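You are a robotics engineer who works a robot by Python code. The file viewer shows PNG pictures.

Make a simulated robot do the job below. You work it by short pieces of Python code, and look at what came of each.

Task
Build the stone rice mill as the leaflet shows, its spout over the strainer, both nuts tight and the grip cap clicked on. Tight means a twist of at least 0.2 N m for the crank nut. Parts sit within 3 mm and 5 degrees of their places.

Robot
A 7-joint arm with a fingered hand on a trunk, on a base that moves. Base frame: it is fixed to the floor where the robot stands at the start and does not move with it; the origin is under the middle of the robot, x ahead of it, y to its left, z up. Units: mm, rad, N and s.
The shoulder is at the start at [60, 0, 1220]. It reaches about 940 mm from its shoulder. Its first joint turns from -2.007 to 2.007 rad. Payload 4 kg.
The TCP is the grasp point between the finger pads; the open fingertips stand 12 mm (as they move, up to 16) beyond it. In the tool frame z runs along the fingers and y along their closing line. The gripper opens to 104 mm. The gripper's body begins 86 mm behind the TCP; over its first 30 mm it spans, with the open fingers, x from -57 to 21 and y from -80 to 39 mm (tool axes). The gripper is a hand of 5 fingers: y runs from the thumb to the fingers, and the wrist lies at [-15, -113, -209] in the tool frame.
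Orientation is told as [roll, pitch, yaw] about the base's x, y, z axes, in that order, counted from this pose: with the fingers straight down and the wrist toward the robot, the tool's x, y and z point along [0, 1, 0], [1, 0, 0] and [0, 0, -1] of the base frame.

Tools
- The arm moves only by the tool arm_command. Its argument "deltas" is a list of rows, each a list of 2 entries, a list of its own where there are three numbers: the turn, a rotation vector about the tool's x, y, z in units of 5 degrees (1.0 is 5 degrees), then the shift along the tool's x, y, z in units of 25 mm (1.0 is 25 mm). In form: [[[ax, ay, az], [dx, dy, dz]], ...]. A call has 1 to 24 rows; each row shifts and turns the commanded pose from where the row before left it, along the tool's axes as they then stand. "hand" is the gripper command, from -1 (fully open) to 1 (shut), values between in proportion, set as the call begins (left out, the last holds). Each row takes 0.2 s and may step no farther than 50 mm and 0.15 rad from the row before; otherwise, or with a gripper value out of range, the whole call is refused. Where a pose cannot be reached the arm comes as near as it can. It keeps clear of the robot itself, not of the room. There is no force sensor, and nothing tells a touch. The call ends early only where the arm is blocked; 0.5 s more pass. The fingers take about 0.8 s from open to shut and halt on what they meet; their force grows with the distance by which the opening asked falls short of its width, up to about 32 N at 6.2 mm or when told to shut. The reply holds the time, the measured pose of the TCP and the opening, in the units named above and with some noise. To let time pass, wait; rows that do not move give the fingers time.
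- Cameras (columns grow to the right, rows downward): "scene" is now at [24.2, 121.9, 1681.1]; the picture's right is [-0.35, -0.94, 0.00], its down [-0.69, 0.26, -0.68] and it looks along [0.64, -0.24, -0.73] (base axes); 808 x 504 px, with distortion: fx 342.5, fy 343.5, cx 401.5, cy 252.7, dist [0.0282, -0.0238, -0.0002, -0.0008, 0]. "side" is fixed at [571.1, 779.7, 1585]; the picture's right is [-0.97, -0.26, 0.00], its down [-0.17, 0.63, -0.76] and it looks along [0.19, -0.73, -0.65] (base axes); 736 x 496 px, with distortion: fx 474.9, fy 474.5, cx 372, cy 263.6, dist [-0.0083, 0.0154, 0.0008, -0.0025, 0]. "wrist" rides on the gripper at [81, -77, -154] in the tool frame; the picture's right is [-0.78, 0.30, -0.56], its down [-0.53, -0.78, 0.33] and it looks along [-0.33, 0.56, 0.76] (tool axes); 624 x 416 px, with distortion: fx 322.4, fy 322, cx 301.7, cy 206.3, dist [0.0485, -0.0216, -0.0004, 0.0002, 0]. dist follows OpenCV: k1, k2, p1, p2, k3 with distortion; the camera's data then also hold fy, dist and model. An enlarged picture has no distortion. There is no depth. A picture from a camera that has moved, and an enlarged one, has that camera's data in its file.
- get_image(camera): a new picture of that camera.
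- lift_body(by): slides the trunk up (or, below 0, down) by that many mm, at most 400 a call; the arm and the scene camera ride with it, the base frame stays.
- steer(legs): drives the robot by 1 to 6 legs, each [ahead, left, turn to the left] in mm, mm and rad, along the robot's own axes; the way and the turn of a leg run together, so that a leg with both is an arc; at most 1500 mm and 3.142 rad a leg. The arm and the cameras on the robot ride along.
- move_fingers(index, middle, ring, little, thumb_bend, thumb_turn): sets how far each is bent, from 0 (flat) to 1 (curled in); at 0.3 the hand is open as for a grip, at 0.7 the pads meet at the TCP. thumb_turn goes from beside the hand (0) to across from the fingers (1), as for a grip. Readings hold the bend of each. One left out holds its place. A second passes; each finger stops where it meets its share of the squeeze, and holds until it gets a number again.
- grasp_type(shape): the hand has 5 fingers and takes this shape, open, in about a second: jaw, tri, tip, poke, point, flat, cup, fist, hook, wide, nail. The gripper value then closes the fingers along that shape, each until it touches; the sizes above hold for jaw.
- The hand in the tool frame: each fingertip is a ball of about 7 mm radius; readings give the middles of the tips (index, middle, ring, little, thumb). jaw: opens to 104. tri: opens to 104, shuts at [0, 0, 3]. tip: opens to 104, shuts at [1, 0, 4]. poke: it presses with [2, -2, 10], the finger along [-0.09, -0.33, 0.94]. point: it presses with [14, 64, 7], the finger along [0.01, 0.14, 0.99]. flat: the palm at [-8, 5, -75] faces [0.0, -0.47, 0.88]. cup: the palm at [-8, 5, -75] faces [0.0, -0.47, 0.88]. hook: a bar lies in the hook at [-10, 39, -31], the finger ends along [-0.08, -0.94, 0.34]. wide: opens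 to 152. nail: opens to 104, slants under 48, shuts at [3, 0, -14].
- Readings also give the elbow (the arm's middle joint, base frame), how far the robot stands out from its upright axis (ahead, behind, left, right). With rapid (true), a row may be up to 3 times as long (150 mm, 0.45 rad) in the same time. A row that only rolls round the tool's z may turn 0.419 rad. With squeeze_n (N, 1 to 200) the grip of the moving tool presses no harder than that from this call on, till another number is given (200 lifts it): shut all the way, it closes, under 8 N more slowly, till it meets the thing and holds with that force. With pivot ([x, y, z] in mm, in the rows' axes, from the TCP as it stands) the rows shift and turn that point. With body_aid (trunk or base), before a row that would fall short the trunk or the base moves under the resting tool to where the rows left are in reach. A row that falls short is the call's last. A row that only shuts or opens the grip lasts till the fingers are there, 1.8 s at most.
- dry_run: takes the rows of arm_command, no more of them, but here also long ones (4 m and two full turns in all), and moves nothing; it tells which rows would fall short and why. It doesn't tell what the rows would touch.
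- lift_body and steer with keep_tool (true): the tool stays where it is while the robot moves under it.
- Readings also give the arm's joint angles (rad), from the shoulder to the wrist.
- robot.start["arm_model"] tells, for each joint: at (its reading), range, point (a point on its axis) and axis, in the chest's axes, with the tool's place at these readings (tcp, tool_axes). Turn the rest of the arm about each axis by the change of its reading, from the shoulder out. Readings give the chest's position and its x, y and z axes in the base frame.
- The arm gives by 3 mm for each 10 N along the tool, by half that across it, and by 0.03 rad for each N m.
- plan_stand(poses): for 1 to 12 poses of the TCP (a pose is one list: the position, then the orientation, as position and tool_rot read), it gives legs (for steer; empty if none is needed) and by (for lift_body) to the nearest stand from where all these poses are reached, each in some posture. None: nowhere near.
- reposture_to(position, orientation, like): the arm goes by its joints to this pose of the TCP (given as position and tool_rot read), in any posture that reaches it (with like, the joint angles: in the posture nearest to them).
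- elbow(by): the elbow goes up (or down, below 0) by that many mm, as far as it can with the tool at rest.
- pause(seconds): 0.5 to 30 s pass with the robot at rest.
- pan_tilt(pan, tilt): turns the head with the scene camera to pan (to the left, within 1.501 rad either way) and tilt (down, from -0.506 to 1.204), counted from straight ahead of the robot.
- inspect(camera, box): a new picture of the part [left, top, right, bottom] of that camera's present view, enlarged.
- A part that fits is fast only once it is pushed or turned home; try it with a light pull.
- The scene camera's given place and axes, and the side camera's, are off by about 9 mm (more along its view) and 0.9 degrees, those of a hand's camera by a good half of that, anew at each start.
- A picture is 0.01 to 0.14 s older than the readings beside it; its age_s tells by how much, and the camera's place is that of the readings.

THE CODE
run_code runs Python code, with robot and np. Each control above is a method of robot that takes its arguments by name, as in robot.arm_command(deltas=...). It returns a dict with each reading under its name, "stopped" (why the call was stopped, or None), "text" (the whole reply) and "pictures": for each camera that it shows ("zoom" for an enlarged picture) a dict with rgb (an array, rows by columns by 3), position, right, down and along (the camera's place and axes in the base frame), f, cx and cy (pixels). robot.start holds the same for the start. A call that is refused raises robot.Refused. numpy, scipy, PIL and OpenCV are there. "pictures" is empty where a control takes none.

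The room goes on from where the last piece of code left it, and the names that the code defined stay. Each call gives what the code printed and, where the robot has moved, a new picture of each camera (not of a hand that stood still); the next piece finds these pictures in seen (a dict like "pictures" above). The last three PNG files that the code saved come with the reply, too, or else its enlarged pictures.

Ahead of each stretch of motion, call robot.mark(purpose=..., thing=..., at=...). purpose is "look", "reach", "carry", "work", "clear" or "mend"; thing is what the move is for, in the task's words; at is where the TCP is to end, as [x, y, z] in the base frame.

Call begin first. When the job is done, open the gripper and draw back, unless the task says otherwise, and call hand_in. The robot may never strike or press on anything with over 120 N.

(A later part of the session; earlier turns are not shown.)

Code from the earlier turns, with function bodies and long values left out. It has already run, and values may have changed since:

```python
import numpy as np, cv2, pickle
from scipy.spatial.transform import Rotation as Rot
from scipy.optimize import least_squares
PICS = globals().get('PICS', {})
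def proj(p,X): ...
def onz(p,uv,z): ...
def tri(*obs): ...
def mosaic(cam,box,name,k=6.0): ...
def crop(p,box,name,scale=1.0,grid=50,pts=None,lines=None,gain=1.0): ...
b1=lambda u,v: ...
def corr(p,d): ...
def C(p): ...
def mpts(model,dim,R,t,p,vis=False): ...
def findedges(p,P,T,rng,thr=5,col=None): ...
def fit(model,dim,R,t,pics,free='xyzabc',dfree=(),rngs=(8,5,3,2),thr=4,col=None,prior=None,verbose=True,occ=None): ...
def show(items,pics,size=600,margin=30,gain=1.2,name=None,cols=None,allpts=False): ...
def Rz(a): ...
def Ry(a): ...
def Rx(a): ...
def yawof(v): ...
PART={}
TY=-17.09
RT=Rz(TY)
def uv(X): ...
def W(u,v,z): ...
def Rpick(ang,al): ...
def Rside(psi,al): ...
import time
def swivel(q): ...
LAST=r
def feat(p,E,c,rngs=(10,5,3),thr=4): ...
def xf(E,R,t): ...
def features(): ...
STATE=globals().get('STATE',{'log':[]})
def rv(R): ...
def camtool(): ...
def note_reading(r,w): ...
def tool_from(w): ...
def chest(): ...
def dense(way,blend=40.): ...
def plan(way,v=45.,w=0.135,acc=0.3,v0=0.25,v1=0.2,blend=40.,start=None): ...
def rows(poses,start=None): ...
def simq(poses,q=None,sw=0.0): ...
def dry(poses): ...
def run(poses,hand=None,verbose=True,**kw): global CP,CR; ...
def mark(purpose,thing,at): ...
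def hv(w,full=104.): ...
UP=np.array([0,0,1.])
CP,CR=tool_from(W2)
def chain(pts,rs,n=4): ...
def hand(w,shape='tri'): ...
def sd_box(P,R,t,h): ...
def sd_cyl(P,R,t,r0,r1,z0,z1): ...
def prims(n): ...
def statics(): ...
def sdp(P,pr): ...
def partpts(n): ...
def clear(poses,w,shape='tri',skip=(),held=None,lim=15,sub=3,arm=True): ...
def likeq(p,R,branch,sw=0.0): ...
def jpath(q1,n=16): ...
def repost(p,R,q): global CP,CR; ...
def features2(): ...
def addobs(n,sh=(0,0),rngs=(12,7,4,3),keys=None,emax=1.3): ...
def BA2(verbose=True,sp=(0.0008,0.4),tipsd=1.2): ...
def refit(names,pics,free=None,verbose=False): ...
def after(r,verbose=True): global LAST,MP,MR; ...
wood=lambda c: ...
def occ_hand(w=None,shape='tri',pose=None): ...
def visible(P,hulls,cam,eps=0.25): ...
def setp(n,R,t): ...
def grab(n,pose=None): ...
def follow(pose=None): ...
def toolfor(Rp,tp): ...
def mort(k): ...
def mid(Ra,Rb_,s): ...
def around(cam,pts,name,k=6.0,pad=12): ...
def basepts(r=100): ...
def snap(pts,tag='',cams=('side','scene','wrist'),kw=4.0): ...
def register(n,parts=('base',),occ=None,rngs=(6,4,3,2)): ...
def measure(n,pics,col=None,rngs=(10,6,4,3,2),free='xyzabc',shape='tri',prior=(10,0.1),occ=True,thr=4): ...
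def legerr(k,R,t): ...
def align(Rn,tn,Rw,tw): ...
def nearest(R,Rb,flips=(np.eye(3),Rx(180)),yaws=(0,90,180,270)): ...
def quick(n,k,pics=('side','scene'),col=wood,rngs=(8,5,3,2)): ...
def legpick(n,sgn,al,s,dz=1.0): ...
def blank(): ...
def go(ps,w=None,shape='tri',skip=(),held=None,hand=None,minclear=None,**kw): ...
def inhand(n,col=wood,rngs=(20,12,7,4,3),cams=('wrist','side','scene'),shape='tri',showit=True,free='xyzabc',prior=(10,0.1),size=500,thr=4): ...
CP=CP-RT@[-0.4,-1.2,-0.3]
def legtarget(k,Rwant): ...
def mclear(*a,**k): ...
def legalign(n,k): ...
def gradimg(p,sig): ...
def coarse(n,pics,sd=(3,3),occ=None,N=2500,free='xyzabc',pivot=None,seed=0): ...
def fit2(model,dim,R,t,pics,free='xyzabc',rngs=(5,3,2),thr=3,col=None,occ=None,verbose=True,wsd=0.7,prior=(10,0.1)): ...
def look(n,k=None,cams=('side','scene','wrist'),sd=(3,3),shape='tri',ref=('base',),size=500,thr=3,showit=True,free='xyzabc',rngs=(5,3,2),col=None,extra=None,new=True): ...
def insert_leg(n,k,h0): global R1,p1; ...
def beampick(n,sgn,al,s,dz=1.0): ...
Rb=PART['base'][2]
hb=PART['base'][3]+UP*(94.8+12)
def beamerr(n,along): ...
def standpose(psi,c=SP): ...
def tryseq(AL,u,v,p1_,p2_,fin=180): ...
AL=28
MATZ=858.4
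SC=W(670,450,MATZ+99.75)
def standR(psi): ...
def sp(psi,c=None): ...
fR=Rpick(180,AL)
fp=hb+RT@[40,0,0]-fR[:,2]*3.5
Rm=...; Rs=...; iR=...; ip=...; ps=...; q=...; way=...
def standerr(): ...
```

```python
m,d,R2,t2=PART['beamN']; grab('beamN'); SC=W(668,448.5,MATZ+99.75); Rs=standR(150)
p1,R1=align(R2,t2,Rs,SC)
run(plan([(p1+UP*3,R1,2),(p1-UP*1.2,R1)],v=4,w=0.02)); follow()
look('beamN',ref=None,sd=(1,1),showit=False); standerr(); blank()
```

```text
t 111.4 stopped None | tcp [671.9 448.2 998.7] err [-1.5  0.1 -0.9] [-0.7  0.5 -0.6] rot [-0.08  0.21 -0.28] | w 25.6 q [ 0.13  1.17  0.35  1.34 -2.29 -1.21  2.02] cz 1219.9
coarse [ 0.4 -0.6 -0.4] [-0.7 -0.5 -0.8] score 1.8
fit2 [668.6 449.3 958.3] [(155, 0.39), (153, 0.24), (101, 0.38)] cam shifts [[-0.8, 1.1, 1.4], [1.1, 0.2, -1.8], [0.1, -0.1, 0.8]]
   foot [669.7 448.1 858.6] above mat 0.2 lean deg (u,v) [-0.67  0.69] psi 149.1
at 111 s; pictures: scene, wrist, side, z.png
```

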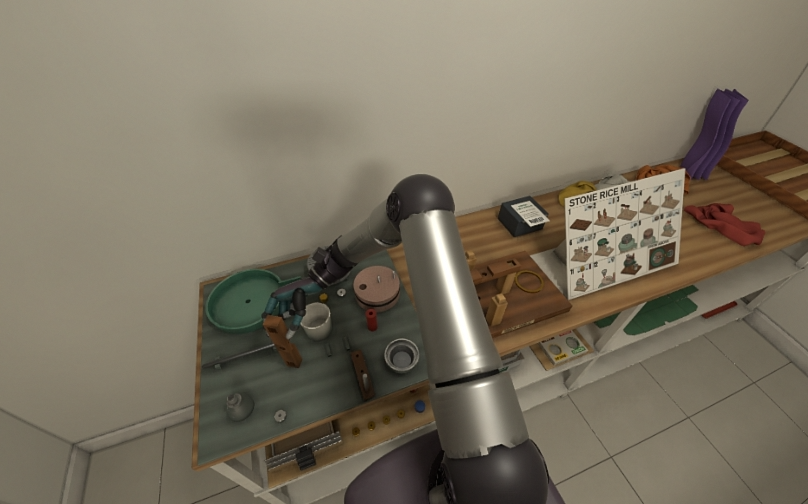

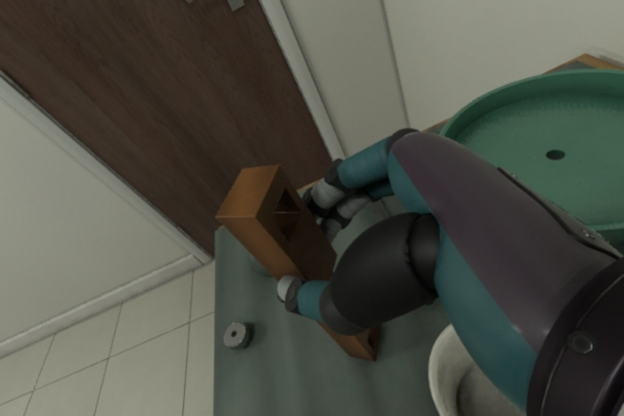

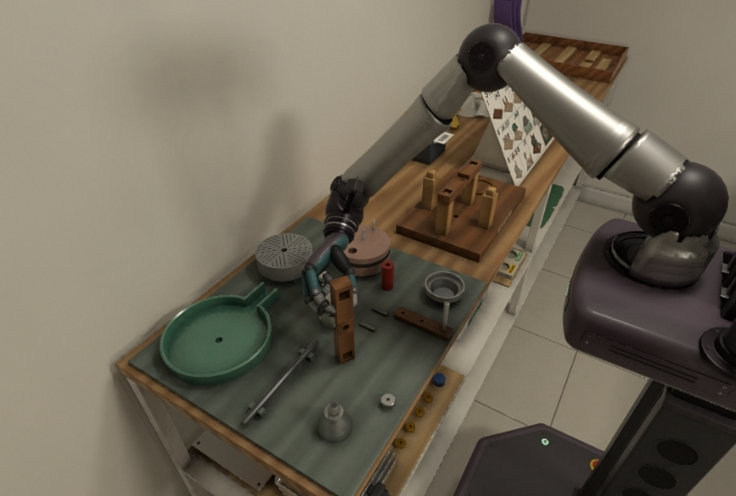

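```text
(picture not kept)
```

```python
mark('clear','beam',CP); run([(CP,CR)],hand=hv(84,102)); STATE['held']=None
look('beamN',ref=None,sd=(1,1),showit=False); standerr()
m,d,R,t=PART['beamN']; assert R[2,0]>0.9995
psi=yawof(-R[:,2])-TY; c=np.r_[t[:2],MATZ+99.75+40]
N=24; s=np.arange(N+1); vel=np.minimum(1,np.minimum(s[1:]-0.3,N+0.7-s[1:])/2.6); a=np.cumsum(vel)/vel.sum(); print('max step',np.pi*vel.max()/vel.sum())
p0,R0_=sp(psi,c); dp=CP-p0; dR=rv(CR@R0_.T); ps=[]
for x in a:
    p,R_=sp(psi-180*x,c); k=max(0,1-x*3); ps.append((p+dp*k,Rot.from_rotvec(dR*k).as_matrix()@R_))
clear(ps,84,lim=25); print(max(np.linalg.norm(r_[0]) for r_ in rows(ps))*np.pi/36, dry(ps)[:150]); blank()
```

```text
t 112.9 stopped None | tcp [672.2 447.6 998.3] err [-1.2 -0.5 -1.3] [-1.6  1.1 -0.9] rot [-0.03  0.19 -0.34] | w 87.7 q [ 0.13  1.17  0.35  1.34 -2.29 -1.21  2.02] cz 1219.9
coarse [ 0.7 -1.2 -0.4] [ 0.7  0.6 -1. ] score 1.896
fit2 [669.3 448.1 958.2] [(163, 0.35), (156, 0.19), (92, 0.33)] cam shifts [[-0.6, 0.9, 1.1], [0.1, -0.0, -0.2], [-0.0, 0.0, 0.3]]
   foot [669.3 448.1 858.4] above mat 0.0 lean deg (u,v) [-0.03 -0.  ] psi 147.9
max step 0.14380529752347646
clear: beamN/ring 12.9@8, beamN/index 18.0@16, beamN/thumb 18.4@0, beamN/middle 22.1@17 of 24
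0.14848053187285698 every row is in reach
fingertips at the last pose, as now bent (base frame): [[736.0, 195.0, 1005.0], [730.0, 201.0, 990.0], [734.0, 284.0, 1003.0], [
at 113 s; pictures: scene, wrist, side, z.png
```

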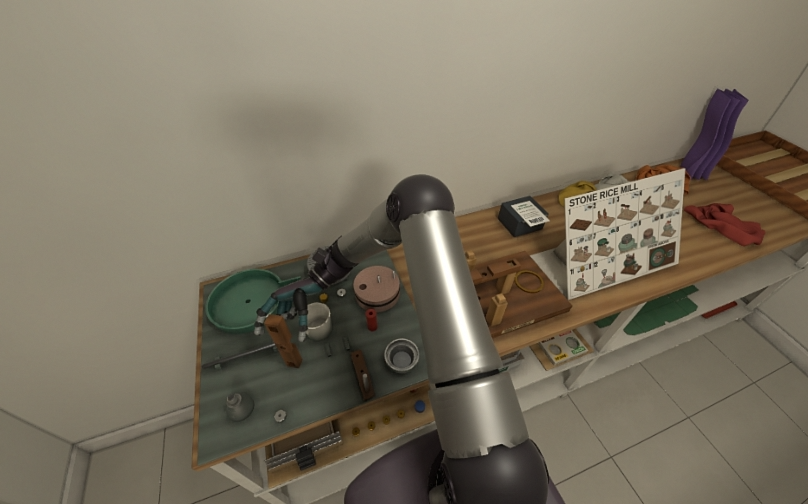

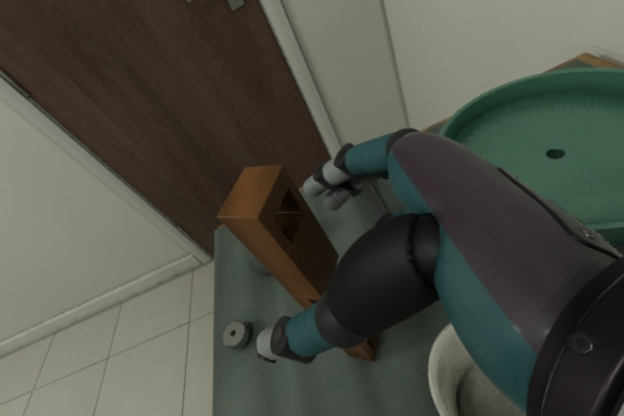

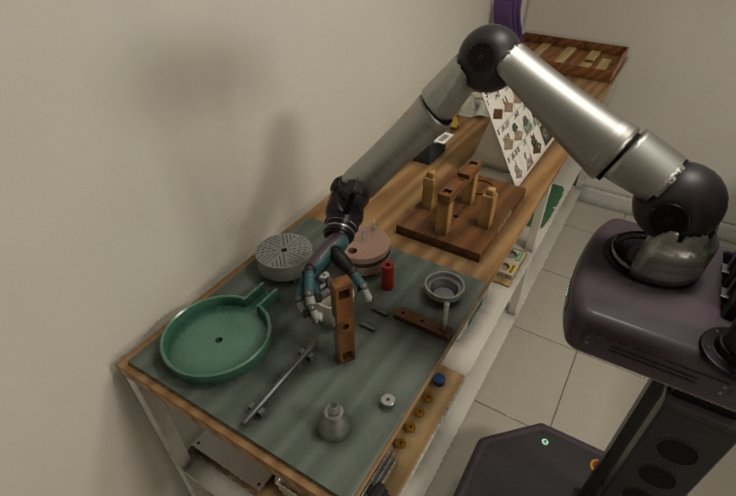

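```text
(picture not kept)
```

```python
ps=[(p-Rz(TY+psi-180*x)@[12*np.sin(np.pi*x),0,0],R_) for (p,R_),x in zip(ps,a)]
clear(ps,84,lim=25)
mark('reach','beam',ps[-1][0]); go(ps)
look('beamN',ref=None,sd=(1,1),size=500); standerr(); print((MR.T@(PART['beamN'][3]+UP*40-MP)).round(1))
```

```text
clear: beamN/thumb 18.6@0, beamN/index 19.3@23, beamN/ring 20.1@19, beamN/middle 23.5@16 of 24
t 118.2 stopped None | tcp [666.3 448.6 998.8] err [-0.3 -1.1 -1. ] [ 0.  -0.6 -0.7] rot [-0.23  0.17  0.06] | w 87.7 q [-0.69  1.22  0.41  1.27  2.   -1.84  0.85] cz 1218.2
coarse [ 0.1 -0.6 -0.5] [-0.2  0.1 -0.3] score 1.069
fit2 [669.7 447.4 957.3] [(42, 0.21), (0, None), (95, 0.28)] cam shifts [[-0.8, 0.9, 1.3], [-0.0, -0.0, 0.0], [0.2, 0.4, 0.2]]
   foot [669.4 447.7 857.6] above mat -0.8 lean deg (u,v) [ 0.15 -0.16] psi 147.9
[ 0.3 -0.8  3.8]
at 118 s; pictures: scene, wrist, side, c527472.png
```

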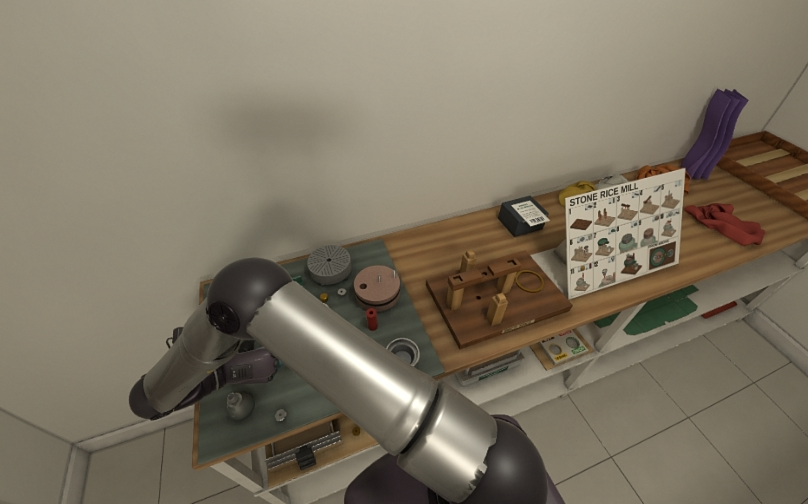

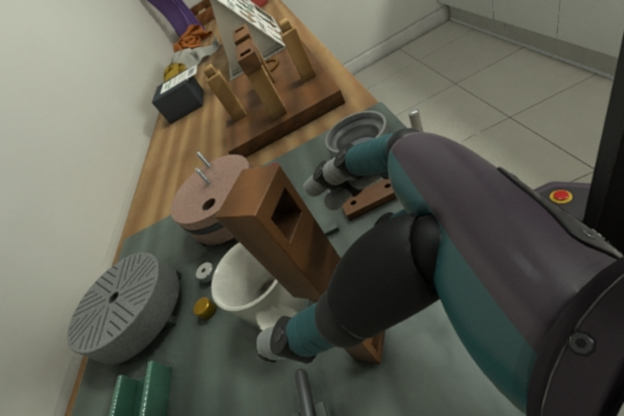

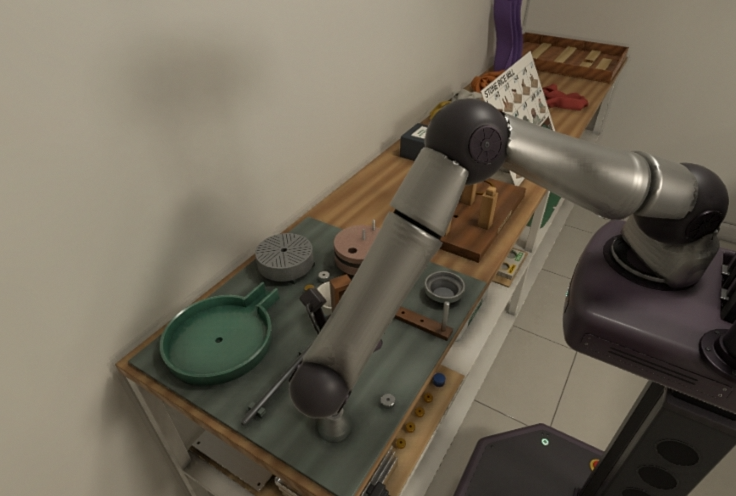

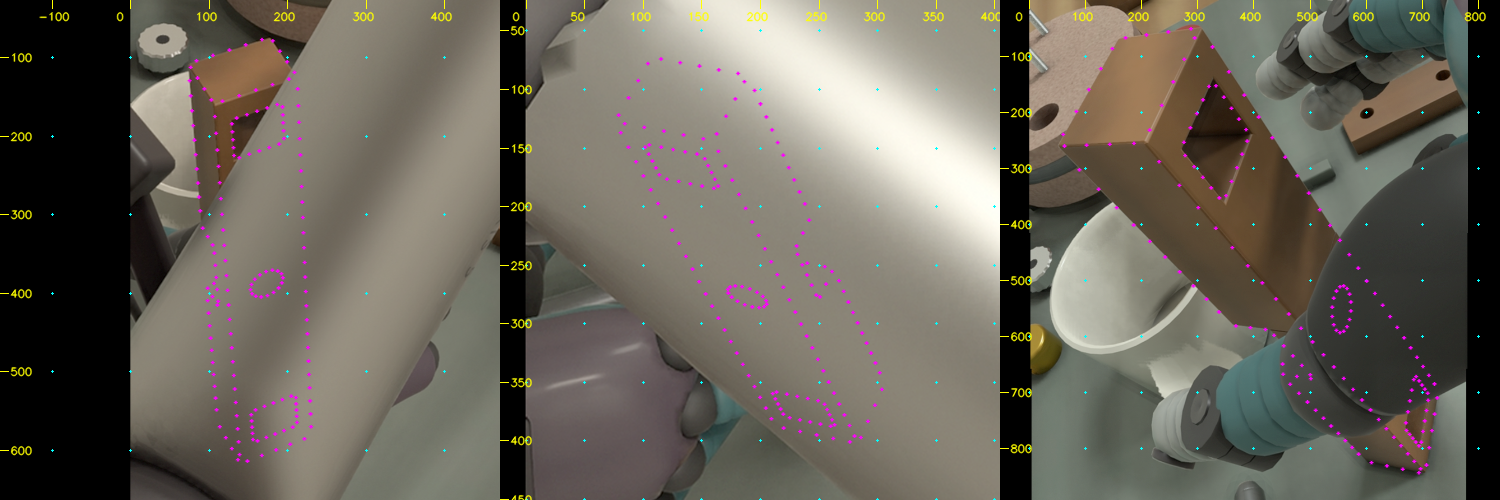

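```python
run([(CP,CR)],hand=1.0,squeeze_n=17); print(LAST['fingertips']); STATE['held']='beamN'
look('beamN',cams=('wrist','side'),ref=None,sd=(1.5,1.5),showit=False); grab('beamN'); print(STATE['T'][1])
Rw=Rb@Rx(180); ip,iR=toolfor(Rw,hb); print(uv(ip),np.degrees(rv(iR@Rpick(180,AL).T)))
way=[(CP+UP*100,CR,60),(W(690,220,1130),mid(CR,iR,0.45),130),(ip+UP*110,iR,55),(ip+UP*33,iR)]
ps=plan(way,v=45); q=simq(ps); print(len(ps),q[::3]); clear(ps+[(ip+UP*17,iR)],28,held=('beamN',(MP,MR)),lim=25); print(dry(ps+[(ip,iR)])[:100]); blank()
```

```text
t 121.3 stopped None | tcp [666.1 446.9 998.9] err [-0.6 -2.9 -0.9] [-0.3 -1.3 -0.6] rot [-0.28  0.11  0.08] | w 25.2 q [-0.69  1.22  0.41  1.27  2.   -1.84  0.85] cz 1218.2
[[8.0, 17.4, 4.0], [-9.2, 17.2, 4.0], [-25.3, -7.6, -58.4], [-35.9, -8.5, -64.8], [-0.2, -24.4, 3.3]]
coarse [0.2 2.3 2.6] [-1.5 -0.5  1.1] score 0.874
fit2 [670.5 449.9 959.1] [(105, 0.4), (40, 0.21)] cam shifts [[0.5, 1.2, 0.2], [-1.7, 2.0, 3.0]]
[-34.15  -5.11  20.5 ]
[713.6  -80.66 987.06] [-0.55  0.75 -0.19]
18 [[-0.94  1.13  0.    1.29  2.3  -1.65  0.71]
 [-0.85  0.82  0.    1.51  2.3  -1.61  0.47]
 [-0.57  0.56  0.    1.75  2.3  -1.39 -0.02]
 [-0.21  0.49  0.    1.75  2.34 -1.27 -0.65]
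 [ 0.11  0.63 -0.    1.52  2.38 -1.29 -1.29]
 [ 0.31  0.91 -0.    1.2   2.36 -1.37 -1.72]]
clear: beamF/HELD 0.1@18, leg_mid/HELD 1.4@18, leg_far/HELD 1.4@18, beamF/middle 9.0@18, beamF/thumb 15.4@18, mat/HELD 19.8@0, beamF/index 23.5@18, leg_mid/index 24.3@18 of 19
every row is in reach
fingertips at the last pose, as now bent (base frame): [[658.0, -305.0, 980.0]
at 121 s; pictures: scene, wrist, side, z.png
```

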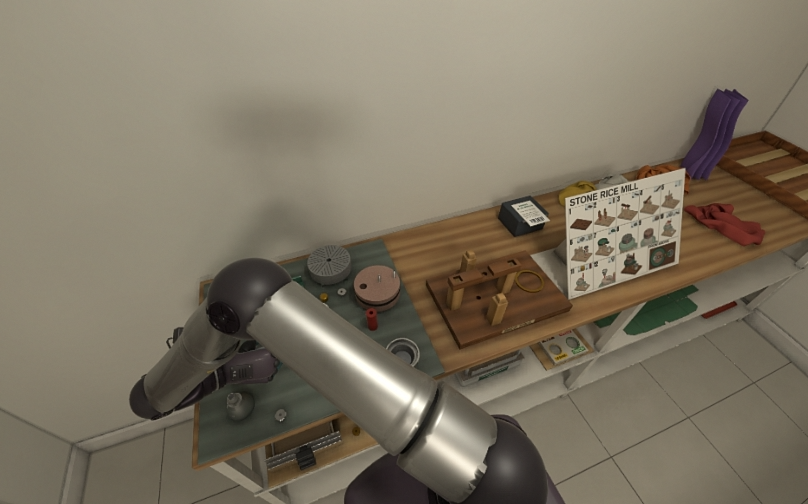

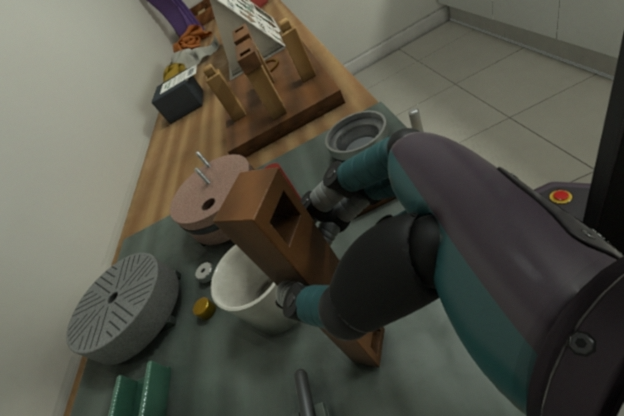

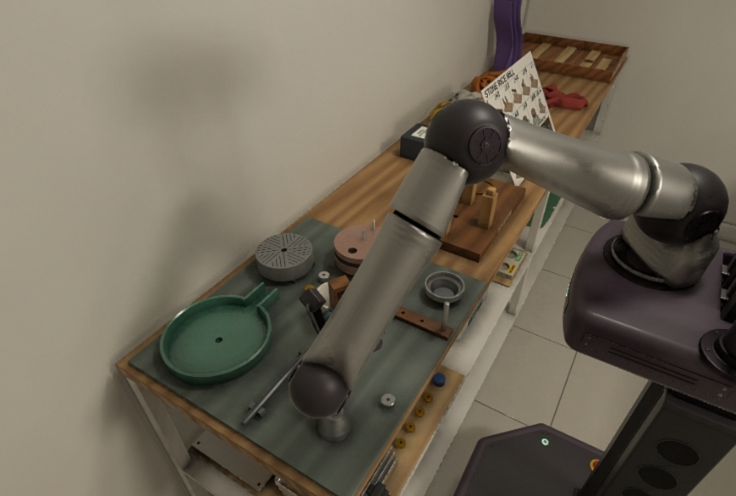

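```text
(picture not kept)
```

```python
way[-1]=(ip+UP*36,iR); ps=plan(way,v=45)
mark('carry','beam',ip); go(ps); follow(); print(LAST['fingertips'])
look('beamN',sd=(2,2),size=600); beamerr('beamN','u')
for n,k in(('leg_mid','F'),('leg_far','N')):
    m,d,R,t=PART[n]; d_,R2,t2=fit(m,d,R,t,['s1','h1'],'xy',rngs=(4,3,2),verbose=False,occ=occ_hand()); print(k,uv(t2-mort(k)).round(1))
m,d,R,t=PART['beamF']; d_,R2,t2=fit(m,d,R,t,['s1','h1'],'xyc',rngs=(4,3,2),verbose=False,occ=occ_hand()); print('beam1',uv(t2-hb).round(2),yawof(R2[:,0])-TY)
```

```text
t 126.2 stopped None | tcp [ 712.9  -82.5 1024.9] err [-0.7 -1.8  1.8] [-0.4  0.7  2.2] rot [-0.22  0.2   0.05] | w 23.0 q [ 0.45  0.99  0.26  1.2   2.15 -1.43 -1.6 ] cz 1219.8
[[8.8, 16.5, 3.5], [-9.1, 16.0, 4.2], [-25.9, -3.3, -64.8], [-36.6, -5.7, -70.5], [-0.2, -24.4, 3.3]]
coarse [-0.4 -1.3 -3.6] [-0.6 -3.4  0.4] score 1.021
fit2 [ 673.1  -78.  1019.4] [(141, 0.2), (2, 1.11), (105, 0.32)] cam shifts [[-0.6, 1.5, 1.0], [1.5, -1.3, -2.1], [1.0, 0.9, -0.2]]
   mortise F underside - shoulder [-0.1 -2.  38.4]
   mortise N underside - shoulder [-0.1 -3.4 29.9]
   rot [-0.52 -3.04  0.47]
F [ 0.2 -0.2 47.4]
N [-0.4 -0.2 47.4]
beam1 [-0.42  0.68 -0.28] 90.06311848996432
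at 126 s; pictures: scene, wrist, side, c528348.png
```

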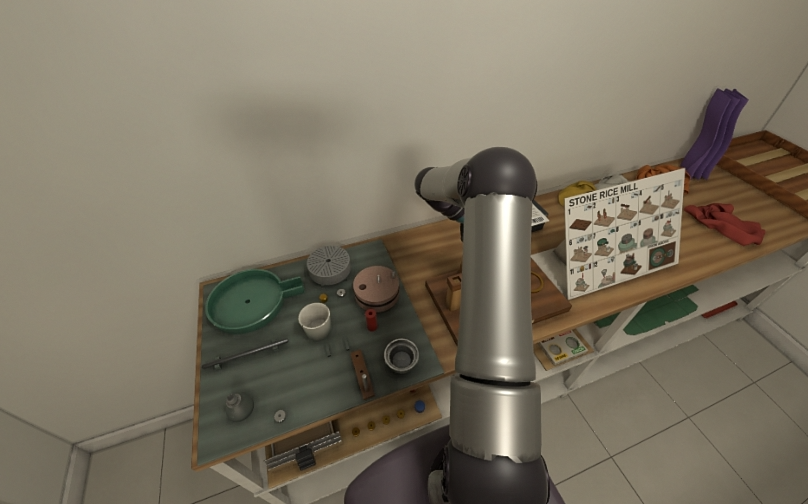

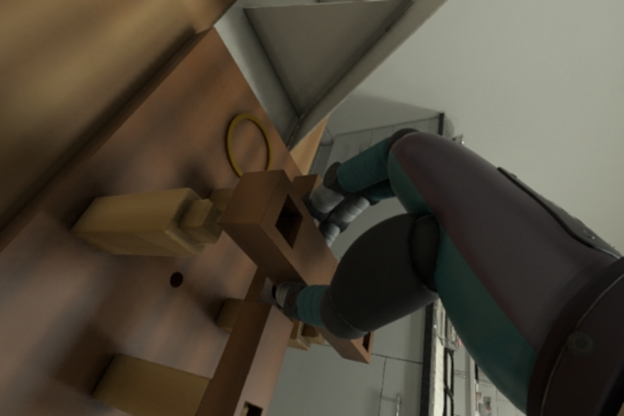

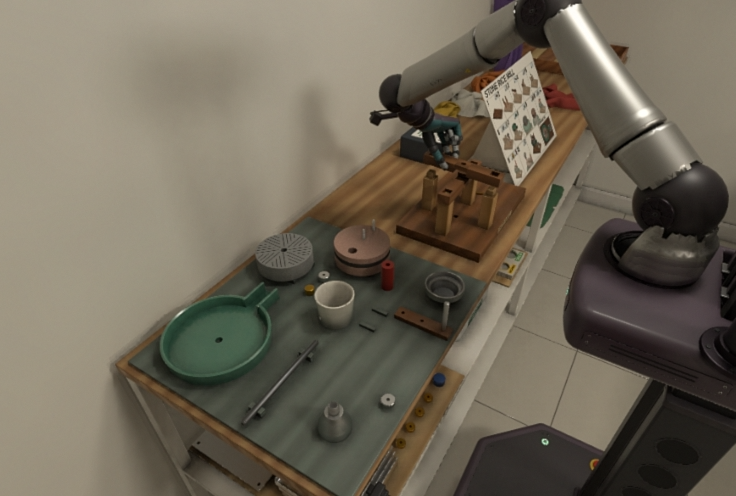

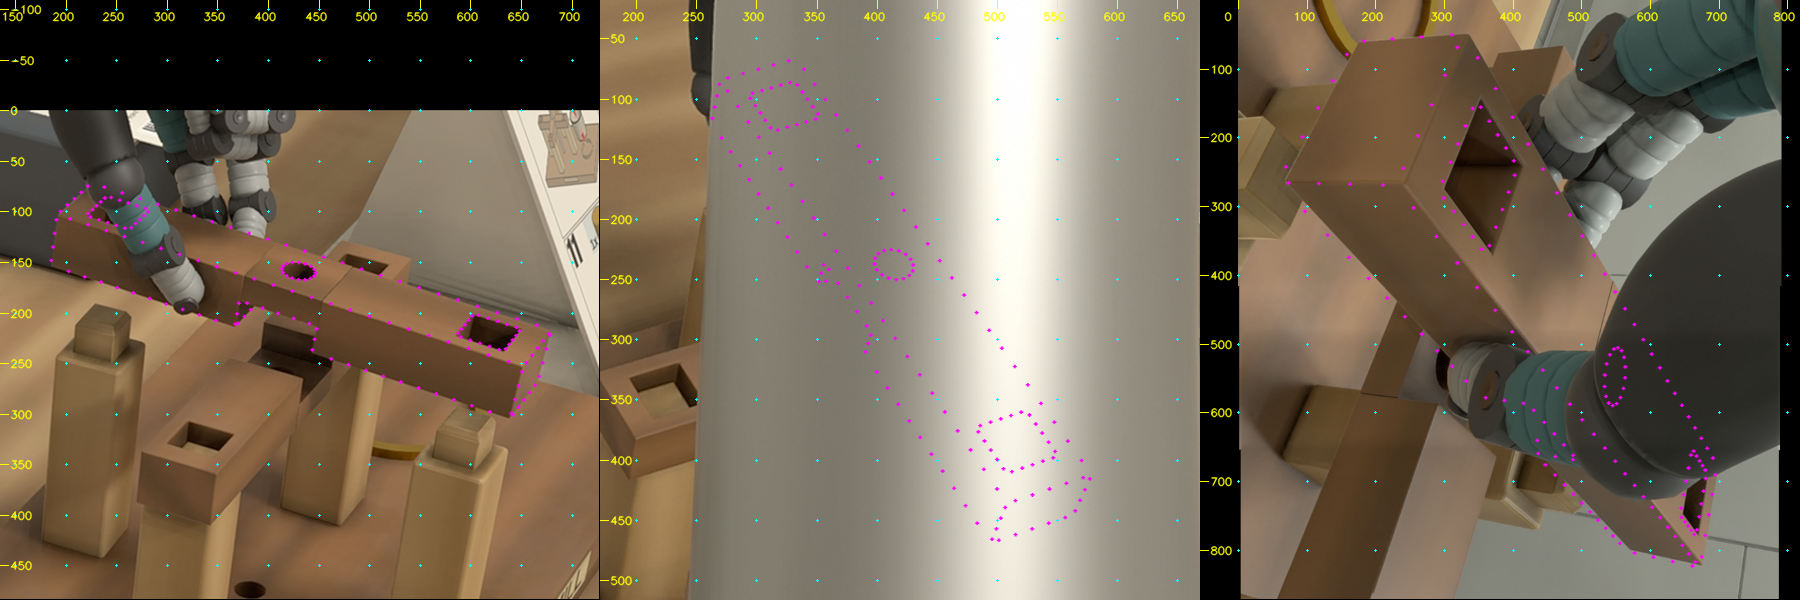

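```python
lib15=r'''
import io,contextlib
def whulls(names,cam):
    H=[]
    for k in names:
        m,d,R,t=PART[k]
        for e,h in m(d,R.T@(cam-t)):
            if h is not None: H.append(h@R.T+t)
    return H
def register(n,parts=('base',),occ=None,rngs=(6,4,3,2),block=(),verbose=True):
    PICS[n].pop('extra',None); ex=np.zeros(6); p0=C(n); wr=PICS[n]['cam']=='wrist'; sc=np.array([.0015]*3+[.7]*3) if wr else np.array([.0005]*3+[.3]*3)
    if wr: rngs=(14,9,6,4,3)
    for rng in rngs:
        p=corr(p0,ex); Ps=[];Ts=[]
        for k in parts:
            P,T,v=mpts(*PART[k],p,True); v&=(P-p['position'])@p['along']>30
            if occ is not None: v&=visible(P,occ,p['position'])
            v&=visible(P,whulls([a for a in list(parts)+list(block) if a!=k],p['position']),p['position'],0.8); Ps.append(P[v]); Ts.append(T[v])
        P=np.vstack(Ps); T=np.vstack(Ts); q,nn,ok,g=findedges(p,P,T,rng,4)
        if ok.sum()<15: print('reg',n,'too few'); return
        c=1.5 if wr else 0.7
        def f(x):
            e=((proj(corr(p0,x*sc),P[ok])-q[ok])*nn[ok]).sum(1); return np.r_[np.sign(e)*np.sqrt(np.log1p((e/c)**2)),x*1.5]
        s=least_squares(f,ex/sc); ex=s.x*sc
    PICS[n]['extra']=ex; PICS[n]['reg']=True
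    if verbose: print('reg',n,'shift',ex[3:].round(1),np.degrees(ex[:3]).round(2),'n',ok.sum(),'med',(c*np.median(abs(s.fun[:-6]))).round(2))
def look(n,k=None,cams=('side','scene','wrist'),sd=(3,3),shape='tri',ref=('base',),wref=None,size=500,thr=3,showit=True,free='xyzabc',rngs=(5,3,2),col=None,new=True,block=()):
    pts=partpts(n); fx=[c for c in cams if c!='wrist']; names=[{'side':'s1','scene':'h1','wrist':'w1'}[c] for c in cams]; oc=occ_hand(shape=shape) if shape else None
    if new:
        snap(np.vstack([basepts(100),pts]) if ref and 'base' in ref else np.vstack([pts]+[partpts(a) for a in ref or ()]),'1',fx)
        if 'wrist' in cams:
            if wref: mosaic('wrist',[0,0,480,416],'w1',k=3.0)
            else: snap(pts,'1',('wrist',))
        for a in names:
            rf=wref if a=='w1' else ref
            if rf: register(a,rf,occ=oc,block=[n]+list(block),verbose=a=='w1')
    if sd: coarse(n,names,sd,oc,free=free,pivot=MP if STATE.get('held')==n else None)
    m,d,R,t=PART[n]; d,R2,t2=fit2(m,d,R,t,names,free,rngs=rngs,occ=oc,thr=thr,col=col,wsd=0.3 if wref else 0.7); setp(n,R2,t2)
    if k: legerr(k,R2,t2)
    if showit: show([PART[n]],names,size,name='c%d'%int(time.time()*10%1000000),margin=50,gain=1.4)
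    return R2,t2
'''
open('lib15.py','w').write(lib15); exec(lib15)
FRAME=['base','leg_left','leg_near','leg_mid','leg_far','beamF']
setp('leg_left',PART['leg_left'][2],mort('L')+RT@[0,0.6,47.4]); setp('leg_near',PART['leg_near'][2],mort('R')+RT@[0,0.7,47.4])
look('beamN',cams=('side','wrist'),wref=FRAME,sd=None,showit=False,block=FRAME[1:]); Rw=beamerr('beamN','u')
m,d,R2,t2=PART['beamN']; grab('beamN'); hb2=hb+RT@[-0.2,0.3,0]; p1,R1=align(R2,t2,Rw,hb2)
run(plan([(p1+UP*27,R1)],v=6,w=0.03)); follow()
look('beamN',cams=('side','wrist'),wref=FRAME,sd=(1,1),block=FRAME[1:]); beamerr('beamN','u')
```

```text
reg w1 shift [-0.5  1.8 -0.5] [0.04 0.03 0.06] n 329 med 0.75
fit2 [ 672.8  -76.9 1020.2] [(140, 0.19), (104, 0.36)] cam shifts [[-0.0, 0.3, -0.1], [1.2, 0.4, 0.8]]
   mortise F underside - shoulder [-0.3 -0.9 39.2]
   mortise N underside - shoulder [-0.4 -2.2 30.7]
   rot [-0.61 -3.05  0.45]
t 127.5 stopped None | tcp [ 714.8  -81.6 1013.7] err [ 0.3 -2.3  0.8] [-0.4 -1.1  1.7] rot [-0.2   0.1  -0.09] | w 23.0 q [ 0.44  1.05  0.26  1.14  2.16 -1.48 -1.64] cz 1219.8
reg w1 shift [ 0.4  2.6 -0.8] [ 0.09  0.09 -0.01] n 318 med 0.9
coarse [-1.2  0.2  0.9] [ 0.4 -0.1  0.2] score 1.102
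fit2 [ 673.6  -75.2 1012.2] [(138, 0.29), (102, 0.31)] cam shifts [[-0.1, 0.5, 0.1], [0.5, 0.1, 0.4]]
   mortise F underside - shoulder [-0.1  0.5 27.2]
   mortise N underside - shoulder [-0.4  0.2 26.6]
   rot [ 0.42 -0.24  0.1 ]
at 128 s; pictures: scene, wrist, side, c529069.png
```

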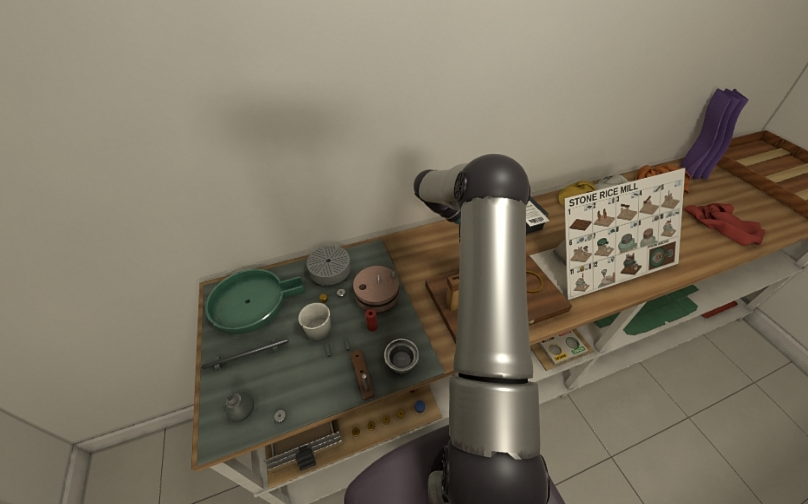

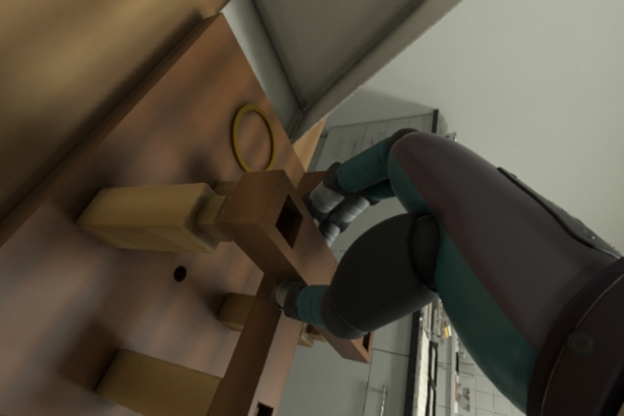

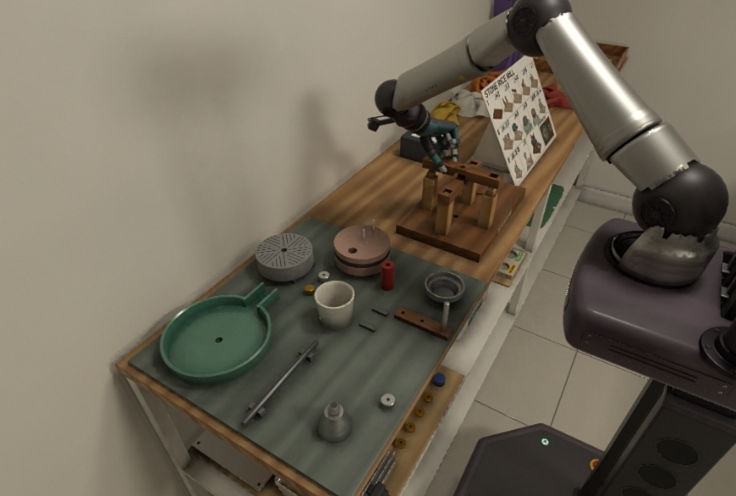

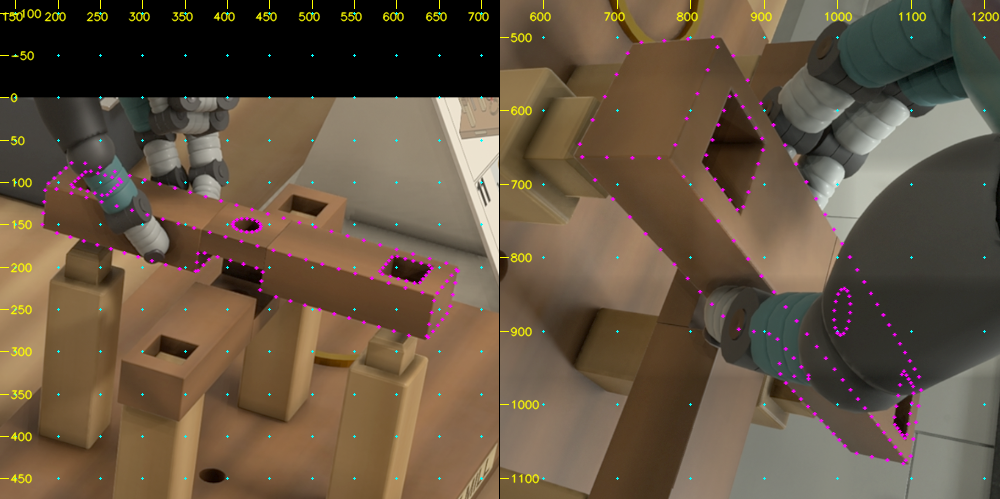

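```python
mark('work','beam',p1)
run([(p1+UP*h,R1) for h in(24.5,21.5,18.5,15.5,13,11,8)]); follow()
look('beamN',cams=('side','wrist'),sd=(1.5,1.5),showit=False,block=FRAME[1:]); beamerr('beamN','u')
if PART['beamN'][3][2]-hb[2]<10:
    run([(p1+UP*h,R1) for h in(5,1.5,-2)]); follow()
    look('beamN',cams=('side','wrist'),sd=(1.5,1.5),block=FRAME[1:]); beamerr('beamN','u')
else: show([PART['beamN']],['s1','w1'],600,name='c17')
```

```text
t 129.4 stopped None | tcp [715.  -80.7 996.1] err [ 0.5 -1.4  2.2] [ 0.1 -0.4  2. ] rot [-0.28  0.15  0.02] | w 22.9 q [ 0.43  1.08  0.25  1.13  2.15 -1.46 -1.61] cz 1219.8
coarse [-0.4 -2.  -0.4] [0.5 0.1 0.1] score 0.997
fit2 [674.7 -76.4 993. ] [(131, 0.25), (100, 0.32)] cam shifts [[0.0, -0.2, 0.0], [0.3, 0.4, -0.3]]
   mortise F underside - shoulder [ 1.  -0.7  7.4]
   mortise N underside - shoulder [ 0.7 -1.1  8. ]
   rot [0.24 0.19 0.12]
t 130.4 stopped None | tcp [715.2 -81.4 986.9] err [ 0.7 -2.1  3. ] [1.1 0.6 3.2] rot [-0.38  0.12 -0.01] | w 23.0 q [ 0.43  1.1   0.25  1.12  2.14 -1.45 -1.6 ] cz 1220.0
coarse [-0.6 -2.   0.1] [ 0.2 -0.   0.1] score 0.934
fit2 [674.6 -77.1 984.3] [(125, 0.28), (94, 0.29)] cam shifts [[0.2, -0.6, -0.2], [0.5, 0.5, -0.3]]
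   mortise F underside - shoulder [ 0.9 -1.6 -1.1]
   mortise N underside - shoulder [ 0.6 -1.7 -0.9]
   rot [-0.01  0.07  0.03]
at 130 s; pictures: scene, wrist, side, c529732.png
```

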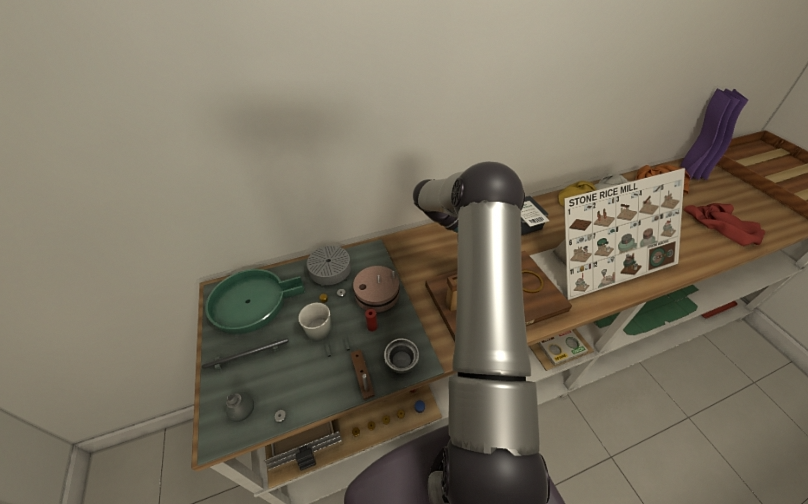

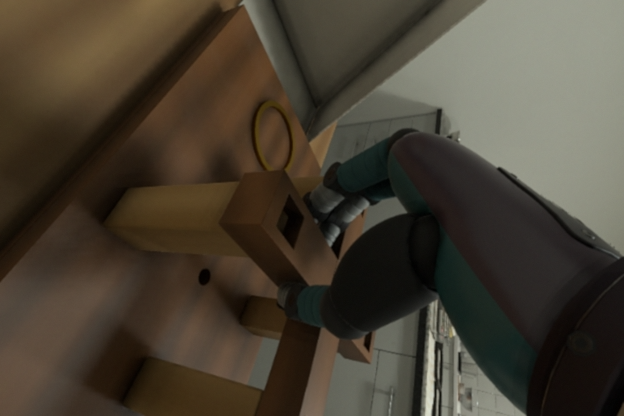

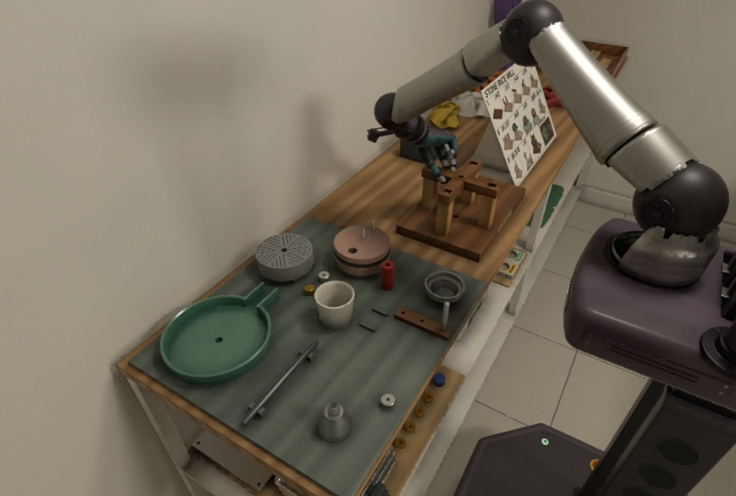

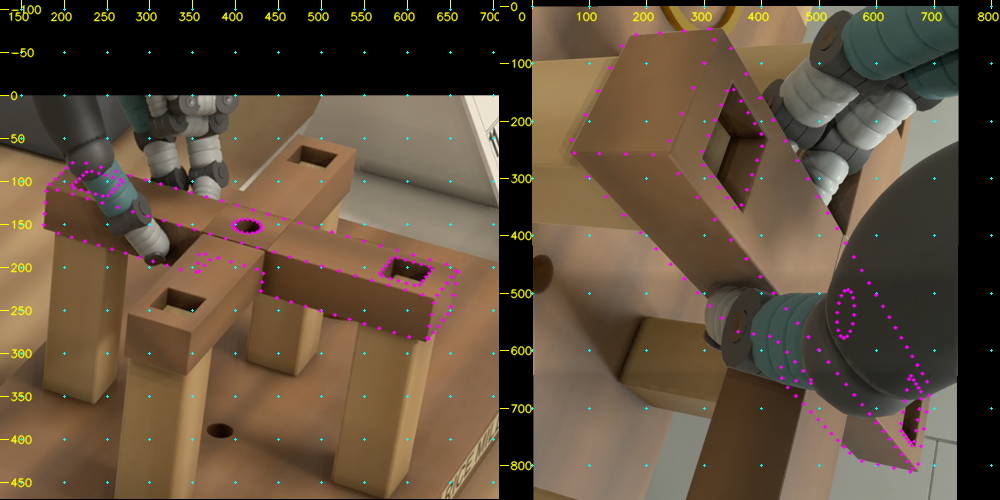

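```python
setp('beamN',nearest(PART['beamN'][2],Rb,yaws=(0,180)),hb+RT@[-0.1,0.2,-0.1]); STATE['held']=None; FRAME=FRAME+['beamN']
cA,cB=C('sceneA'),C('sideA'); m,d,R,t=PART['axle']; print(uv(t),uv(R[:,2]),d)
for a,b in[((240,498),b1(497,853)),((267,497),b1(511,862)),((511,484),b1(659,671)),((540,483),b1(671,679))]: print(uv(tri((cA,a),(cB,b))[0]),uv(onz(cA,a,870)))
HC=PART['base'][3].copy()
for al in(10,20,30):
    out=[]
    for psi in range(20,141,15):
        R_=Rside(psi,al); z=1060
        while z>1000 and mclear([(np.r_[HC[:2],z]-R_[:,2]*3.5,R_)],10,skip=['axle'],lim=4,arm=True)>3: z-=2
        out.append((psi,z+2))
    print(al,out)
```

```text
[732.32 556.53 871.57] [-0.  1.  0.] {'L': np.float64(207.9282349982813), 'r': np.float64(5.741754183237961)}
[717.5  627.46 882.05] [727.25 634.94 870.  ]
[720.2  620.23 870.86] [726.93 620.97 870.  ]
[717.96 489.4  881.89] [726.83 494.79 870.  ]
[721.33 479.75 869.92] [726.43 479.65 870.  ]
10 [(20, 1044), (35, 1044), (50, 1046), (65, 1046), (80, 1046), (95, 1046), (110, 1048), (125, 1062), (140, 1062)]
20 [(20, 1034), (35, 1024), (50, 1036), (65, 1036), (80, 1036), (95, 1036), (110, 1034), (125, 1062), (140, 1062)]
30 [(20, 1024), (35, 1016), (50, 1026), (65, 1028), (80, 1028), (95, 1028), (110, 1024), (125, 1052), (140, 1062)]
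at 130 s; pictures: none, as the robot has not moved
```

```python
AA=21; m,d,R,t=PART['axle']; ax=-R[:,2]; gR=Rpick(yawof(ax)-TY,AA); c=t-ax*45.5; c[2]=871.4; gp=c-gR[:,2]*3.3; print(uv(gp)); clear([(gp+UP*40,gR),(gp,gR)],32,sub=8)
back=CP-CR[:,2]*30+UP*35
Rm=mid(CR,gR,0.55)
way=[(back,CR,35),(W(720,230,1100),Rm,150),(gp+UP*120,gR,70),(gp+UP*20,gR)]
ps=plan(way); q=simq(ps); print(len(ps),q[::3]); clear(ps,46); print(dry(ps)[:100])
assert mclear(ps[2:-2],46)>12
mark('clear','beam',back); run([(CP,CR)],hand=hv(47,102))
mark('reach','axle',gp); go(ps)
look('axle',cams=('wrist','side'),ref=None,sd=None,free='xyzc',rngs=(8,5,3,2)); print((MR.T@(PART['axle'][3]-ax*45.5-MP)).round(1))
```

```text
[732.13 603.21 874.48]
clear: mat/index 3.1@1, mat/thumb 5.9@1, mat/middle 8.6@1, axle/thumb 9.5@1, table/index 9.9@1, axle/index 10.0@1, axle/middle 10.1@1, table/thumb 12.7@1 of 2
21 [[ 0.3   1.08 -0.    1.1   2.36 -1.38 -1.71]
 [ 0.14  0.86 -0.    1.31  2.35 -1.32 -1.75]
 [-0.12  0.68  0.    1.55  2.31 -1.18 -1.75]
 [-0.39  0.64  0.    1.62  2.29 -1.1  -1.75]
 [-0.61  0.74  0.    1.53  2.27 -1.05 -1.74]
 [-0.79  0.91  0.    1.32  2.26 -1.01 -1.78]
 [-0.88  1.17  0.    1.08  2.21 -0.94 -1.78]]
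clear: beamN/thumb 2.5@0, beamN/index 10.8@1, beamN/middle 11.5@0, beamF/middle 12.7@0 of 21
every row is in reach
fingertips at the last pose, as now bent (base frame): [[893.0, 363.0, 886.0],
t 132.1 stopped None | tcp [713.  -79.9 983.6] err [-1.4 -0.6 -0.3] [-1.8 -0.2  0.7] rot [-0.24  0.28 -0.11] | w 48.1 q [ 0.43  1.1   0.25  1.13  2.15 -1.45 -1.6 ] cz 1219.8
t 137.4 stopped None | tcp [731.4 603.7 891.8] err [-0.7  0.5 -2.7] [-1.8  2.6 -1.5] rot [-0.33  0.09  0.09] | w 47.8 q [-0.61  1.33  0.56  1.04  1.64 -1.17 -1.63] cz 1221.2
fit2 [732.4 556.7 871. ] [(50, 0.41), (15, 0.47)] cam shifts [[-0.9, -0.2, -0.6], [-0.3, 0.4, 0.9]]
[ 6.1  0.8 19.8]
at 137 s; pictures: scene, wrist, side, c531219.png
```

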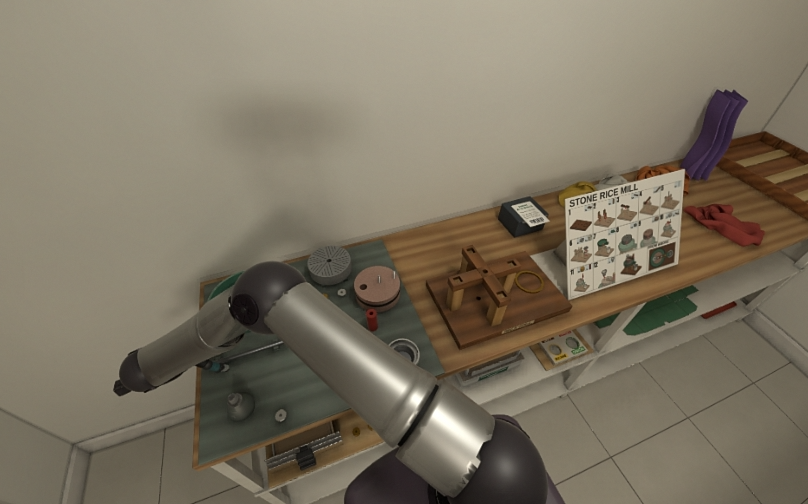

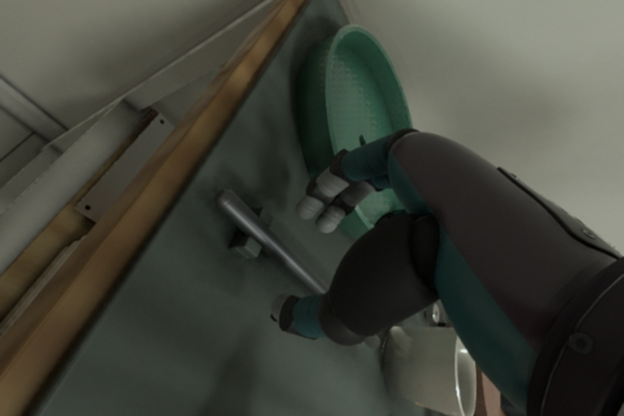

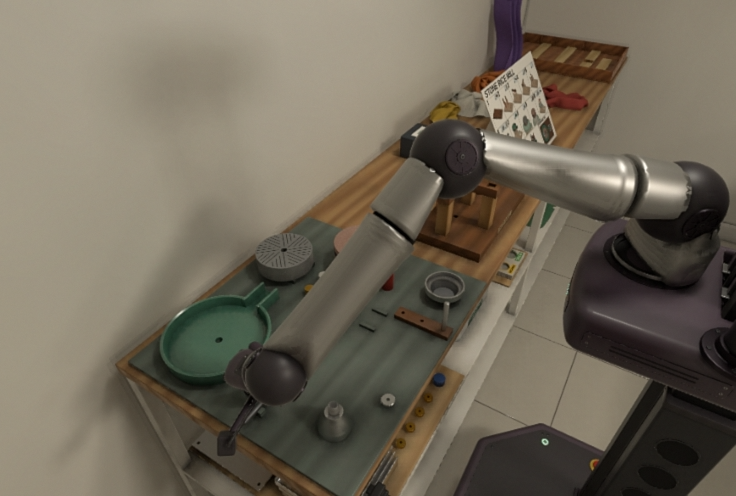

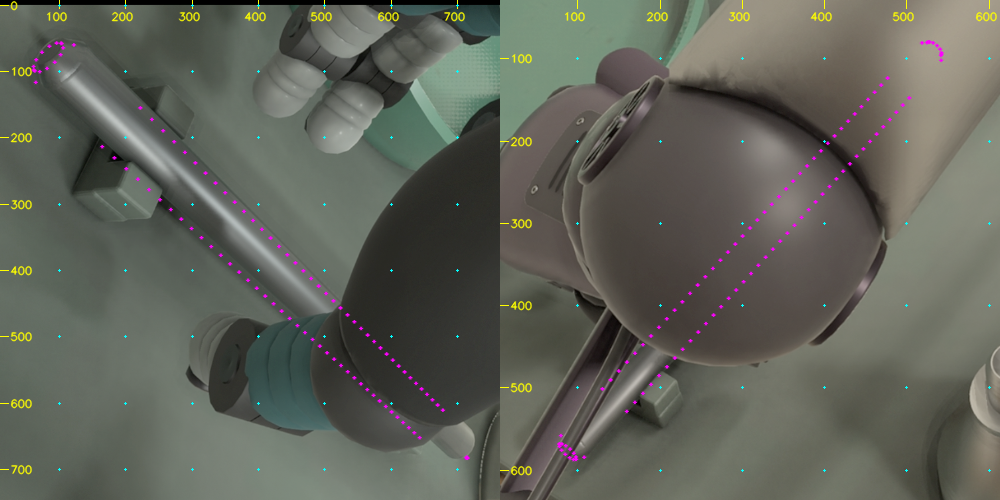

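```python
go(plan([(gp+UP*1.9+RT@[1.2,-0.5,0],gR)],v=9),hand=hv(26,102))
look('axle',cams=('wrist',),ref=None,sd=None,free='xy',rngs=(8,5,3,2),showit=False)
tp=MP+np.array(LAST['fingertips'])@MR.T; print(np.array([uv(x) for x in tp[[0,1,4]]]),uv(PART['axle'][3]))
p=C('w1'); crop(p,[0,0,800,750],'c18',1.0,100,gain=1.5,pts=proj(p,tp[[0,1,4]]))
```

```text
t 138.8 stopped None | tcp [731.2 602.8 873.6] err [-2.1  0.1 -2.8] [-0.7 -0.1 -1.7] rot [-0.33  0.21 -0.  ] | w 26.6 q [-0.61  1.37  0.55  1.02  1.63 -1.15 -1.62] cz 1221.2
fit2 [731.  557.9 871. ] [(47, 0.53)] cam shifts [[0.4, -0.9, -0.8]]
[[750.68 610.19 866.72]
 [750.57 592.75 873.74]
 [710.43 601.73 871.18]] [730.97 557.94 871.05]
at 139 s; pictures: scene, wrist, side, c18.png
```

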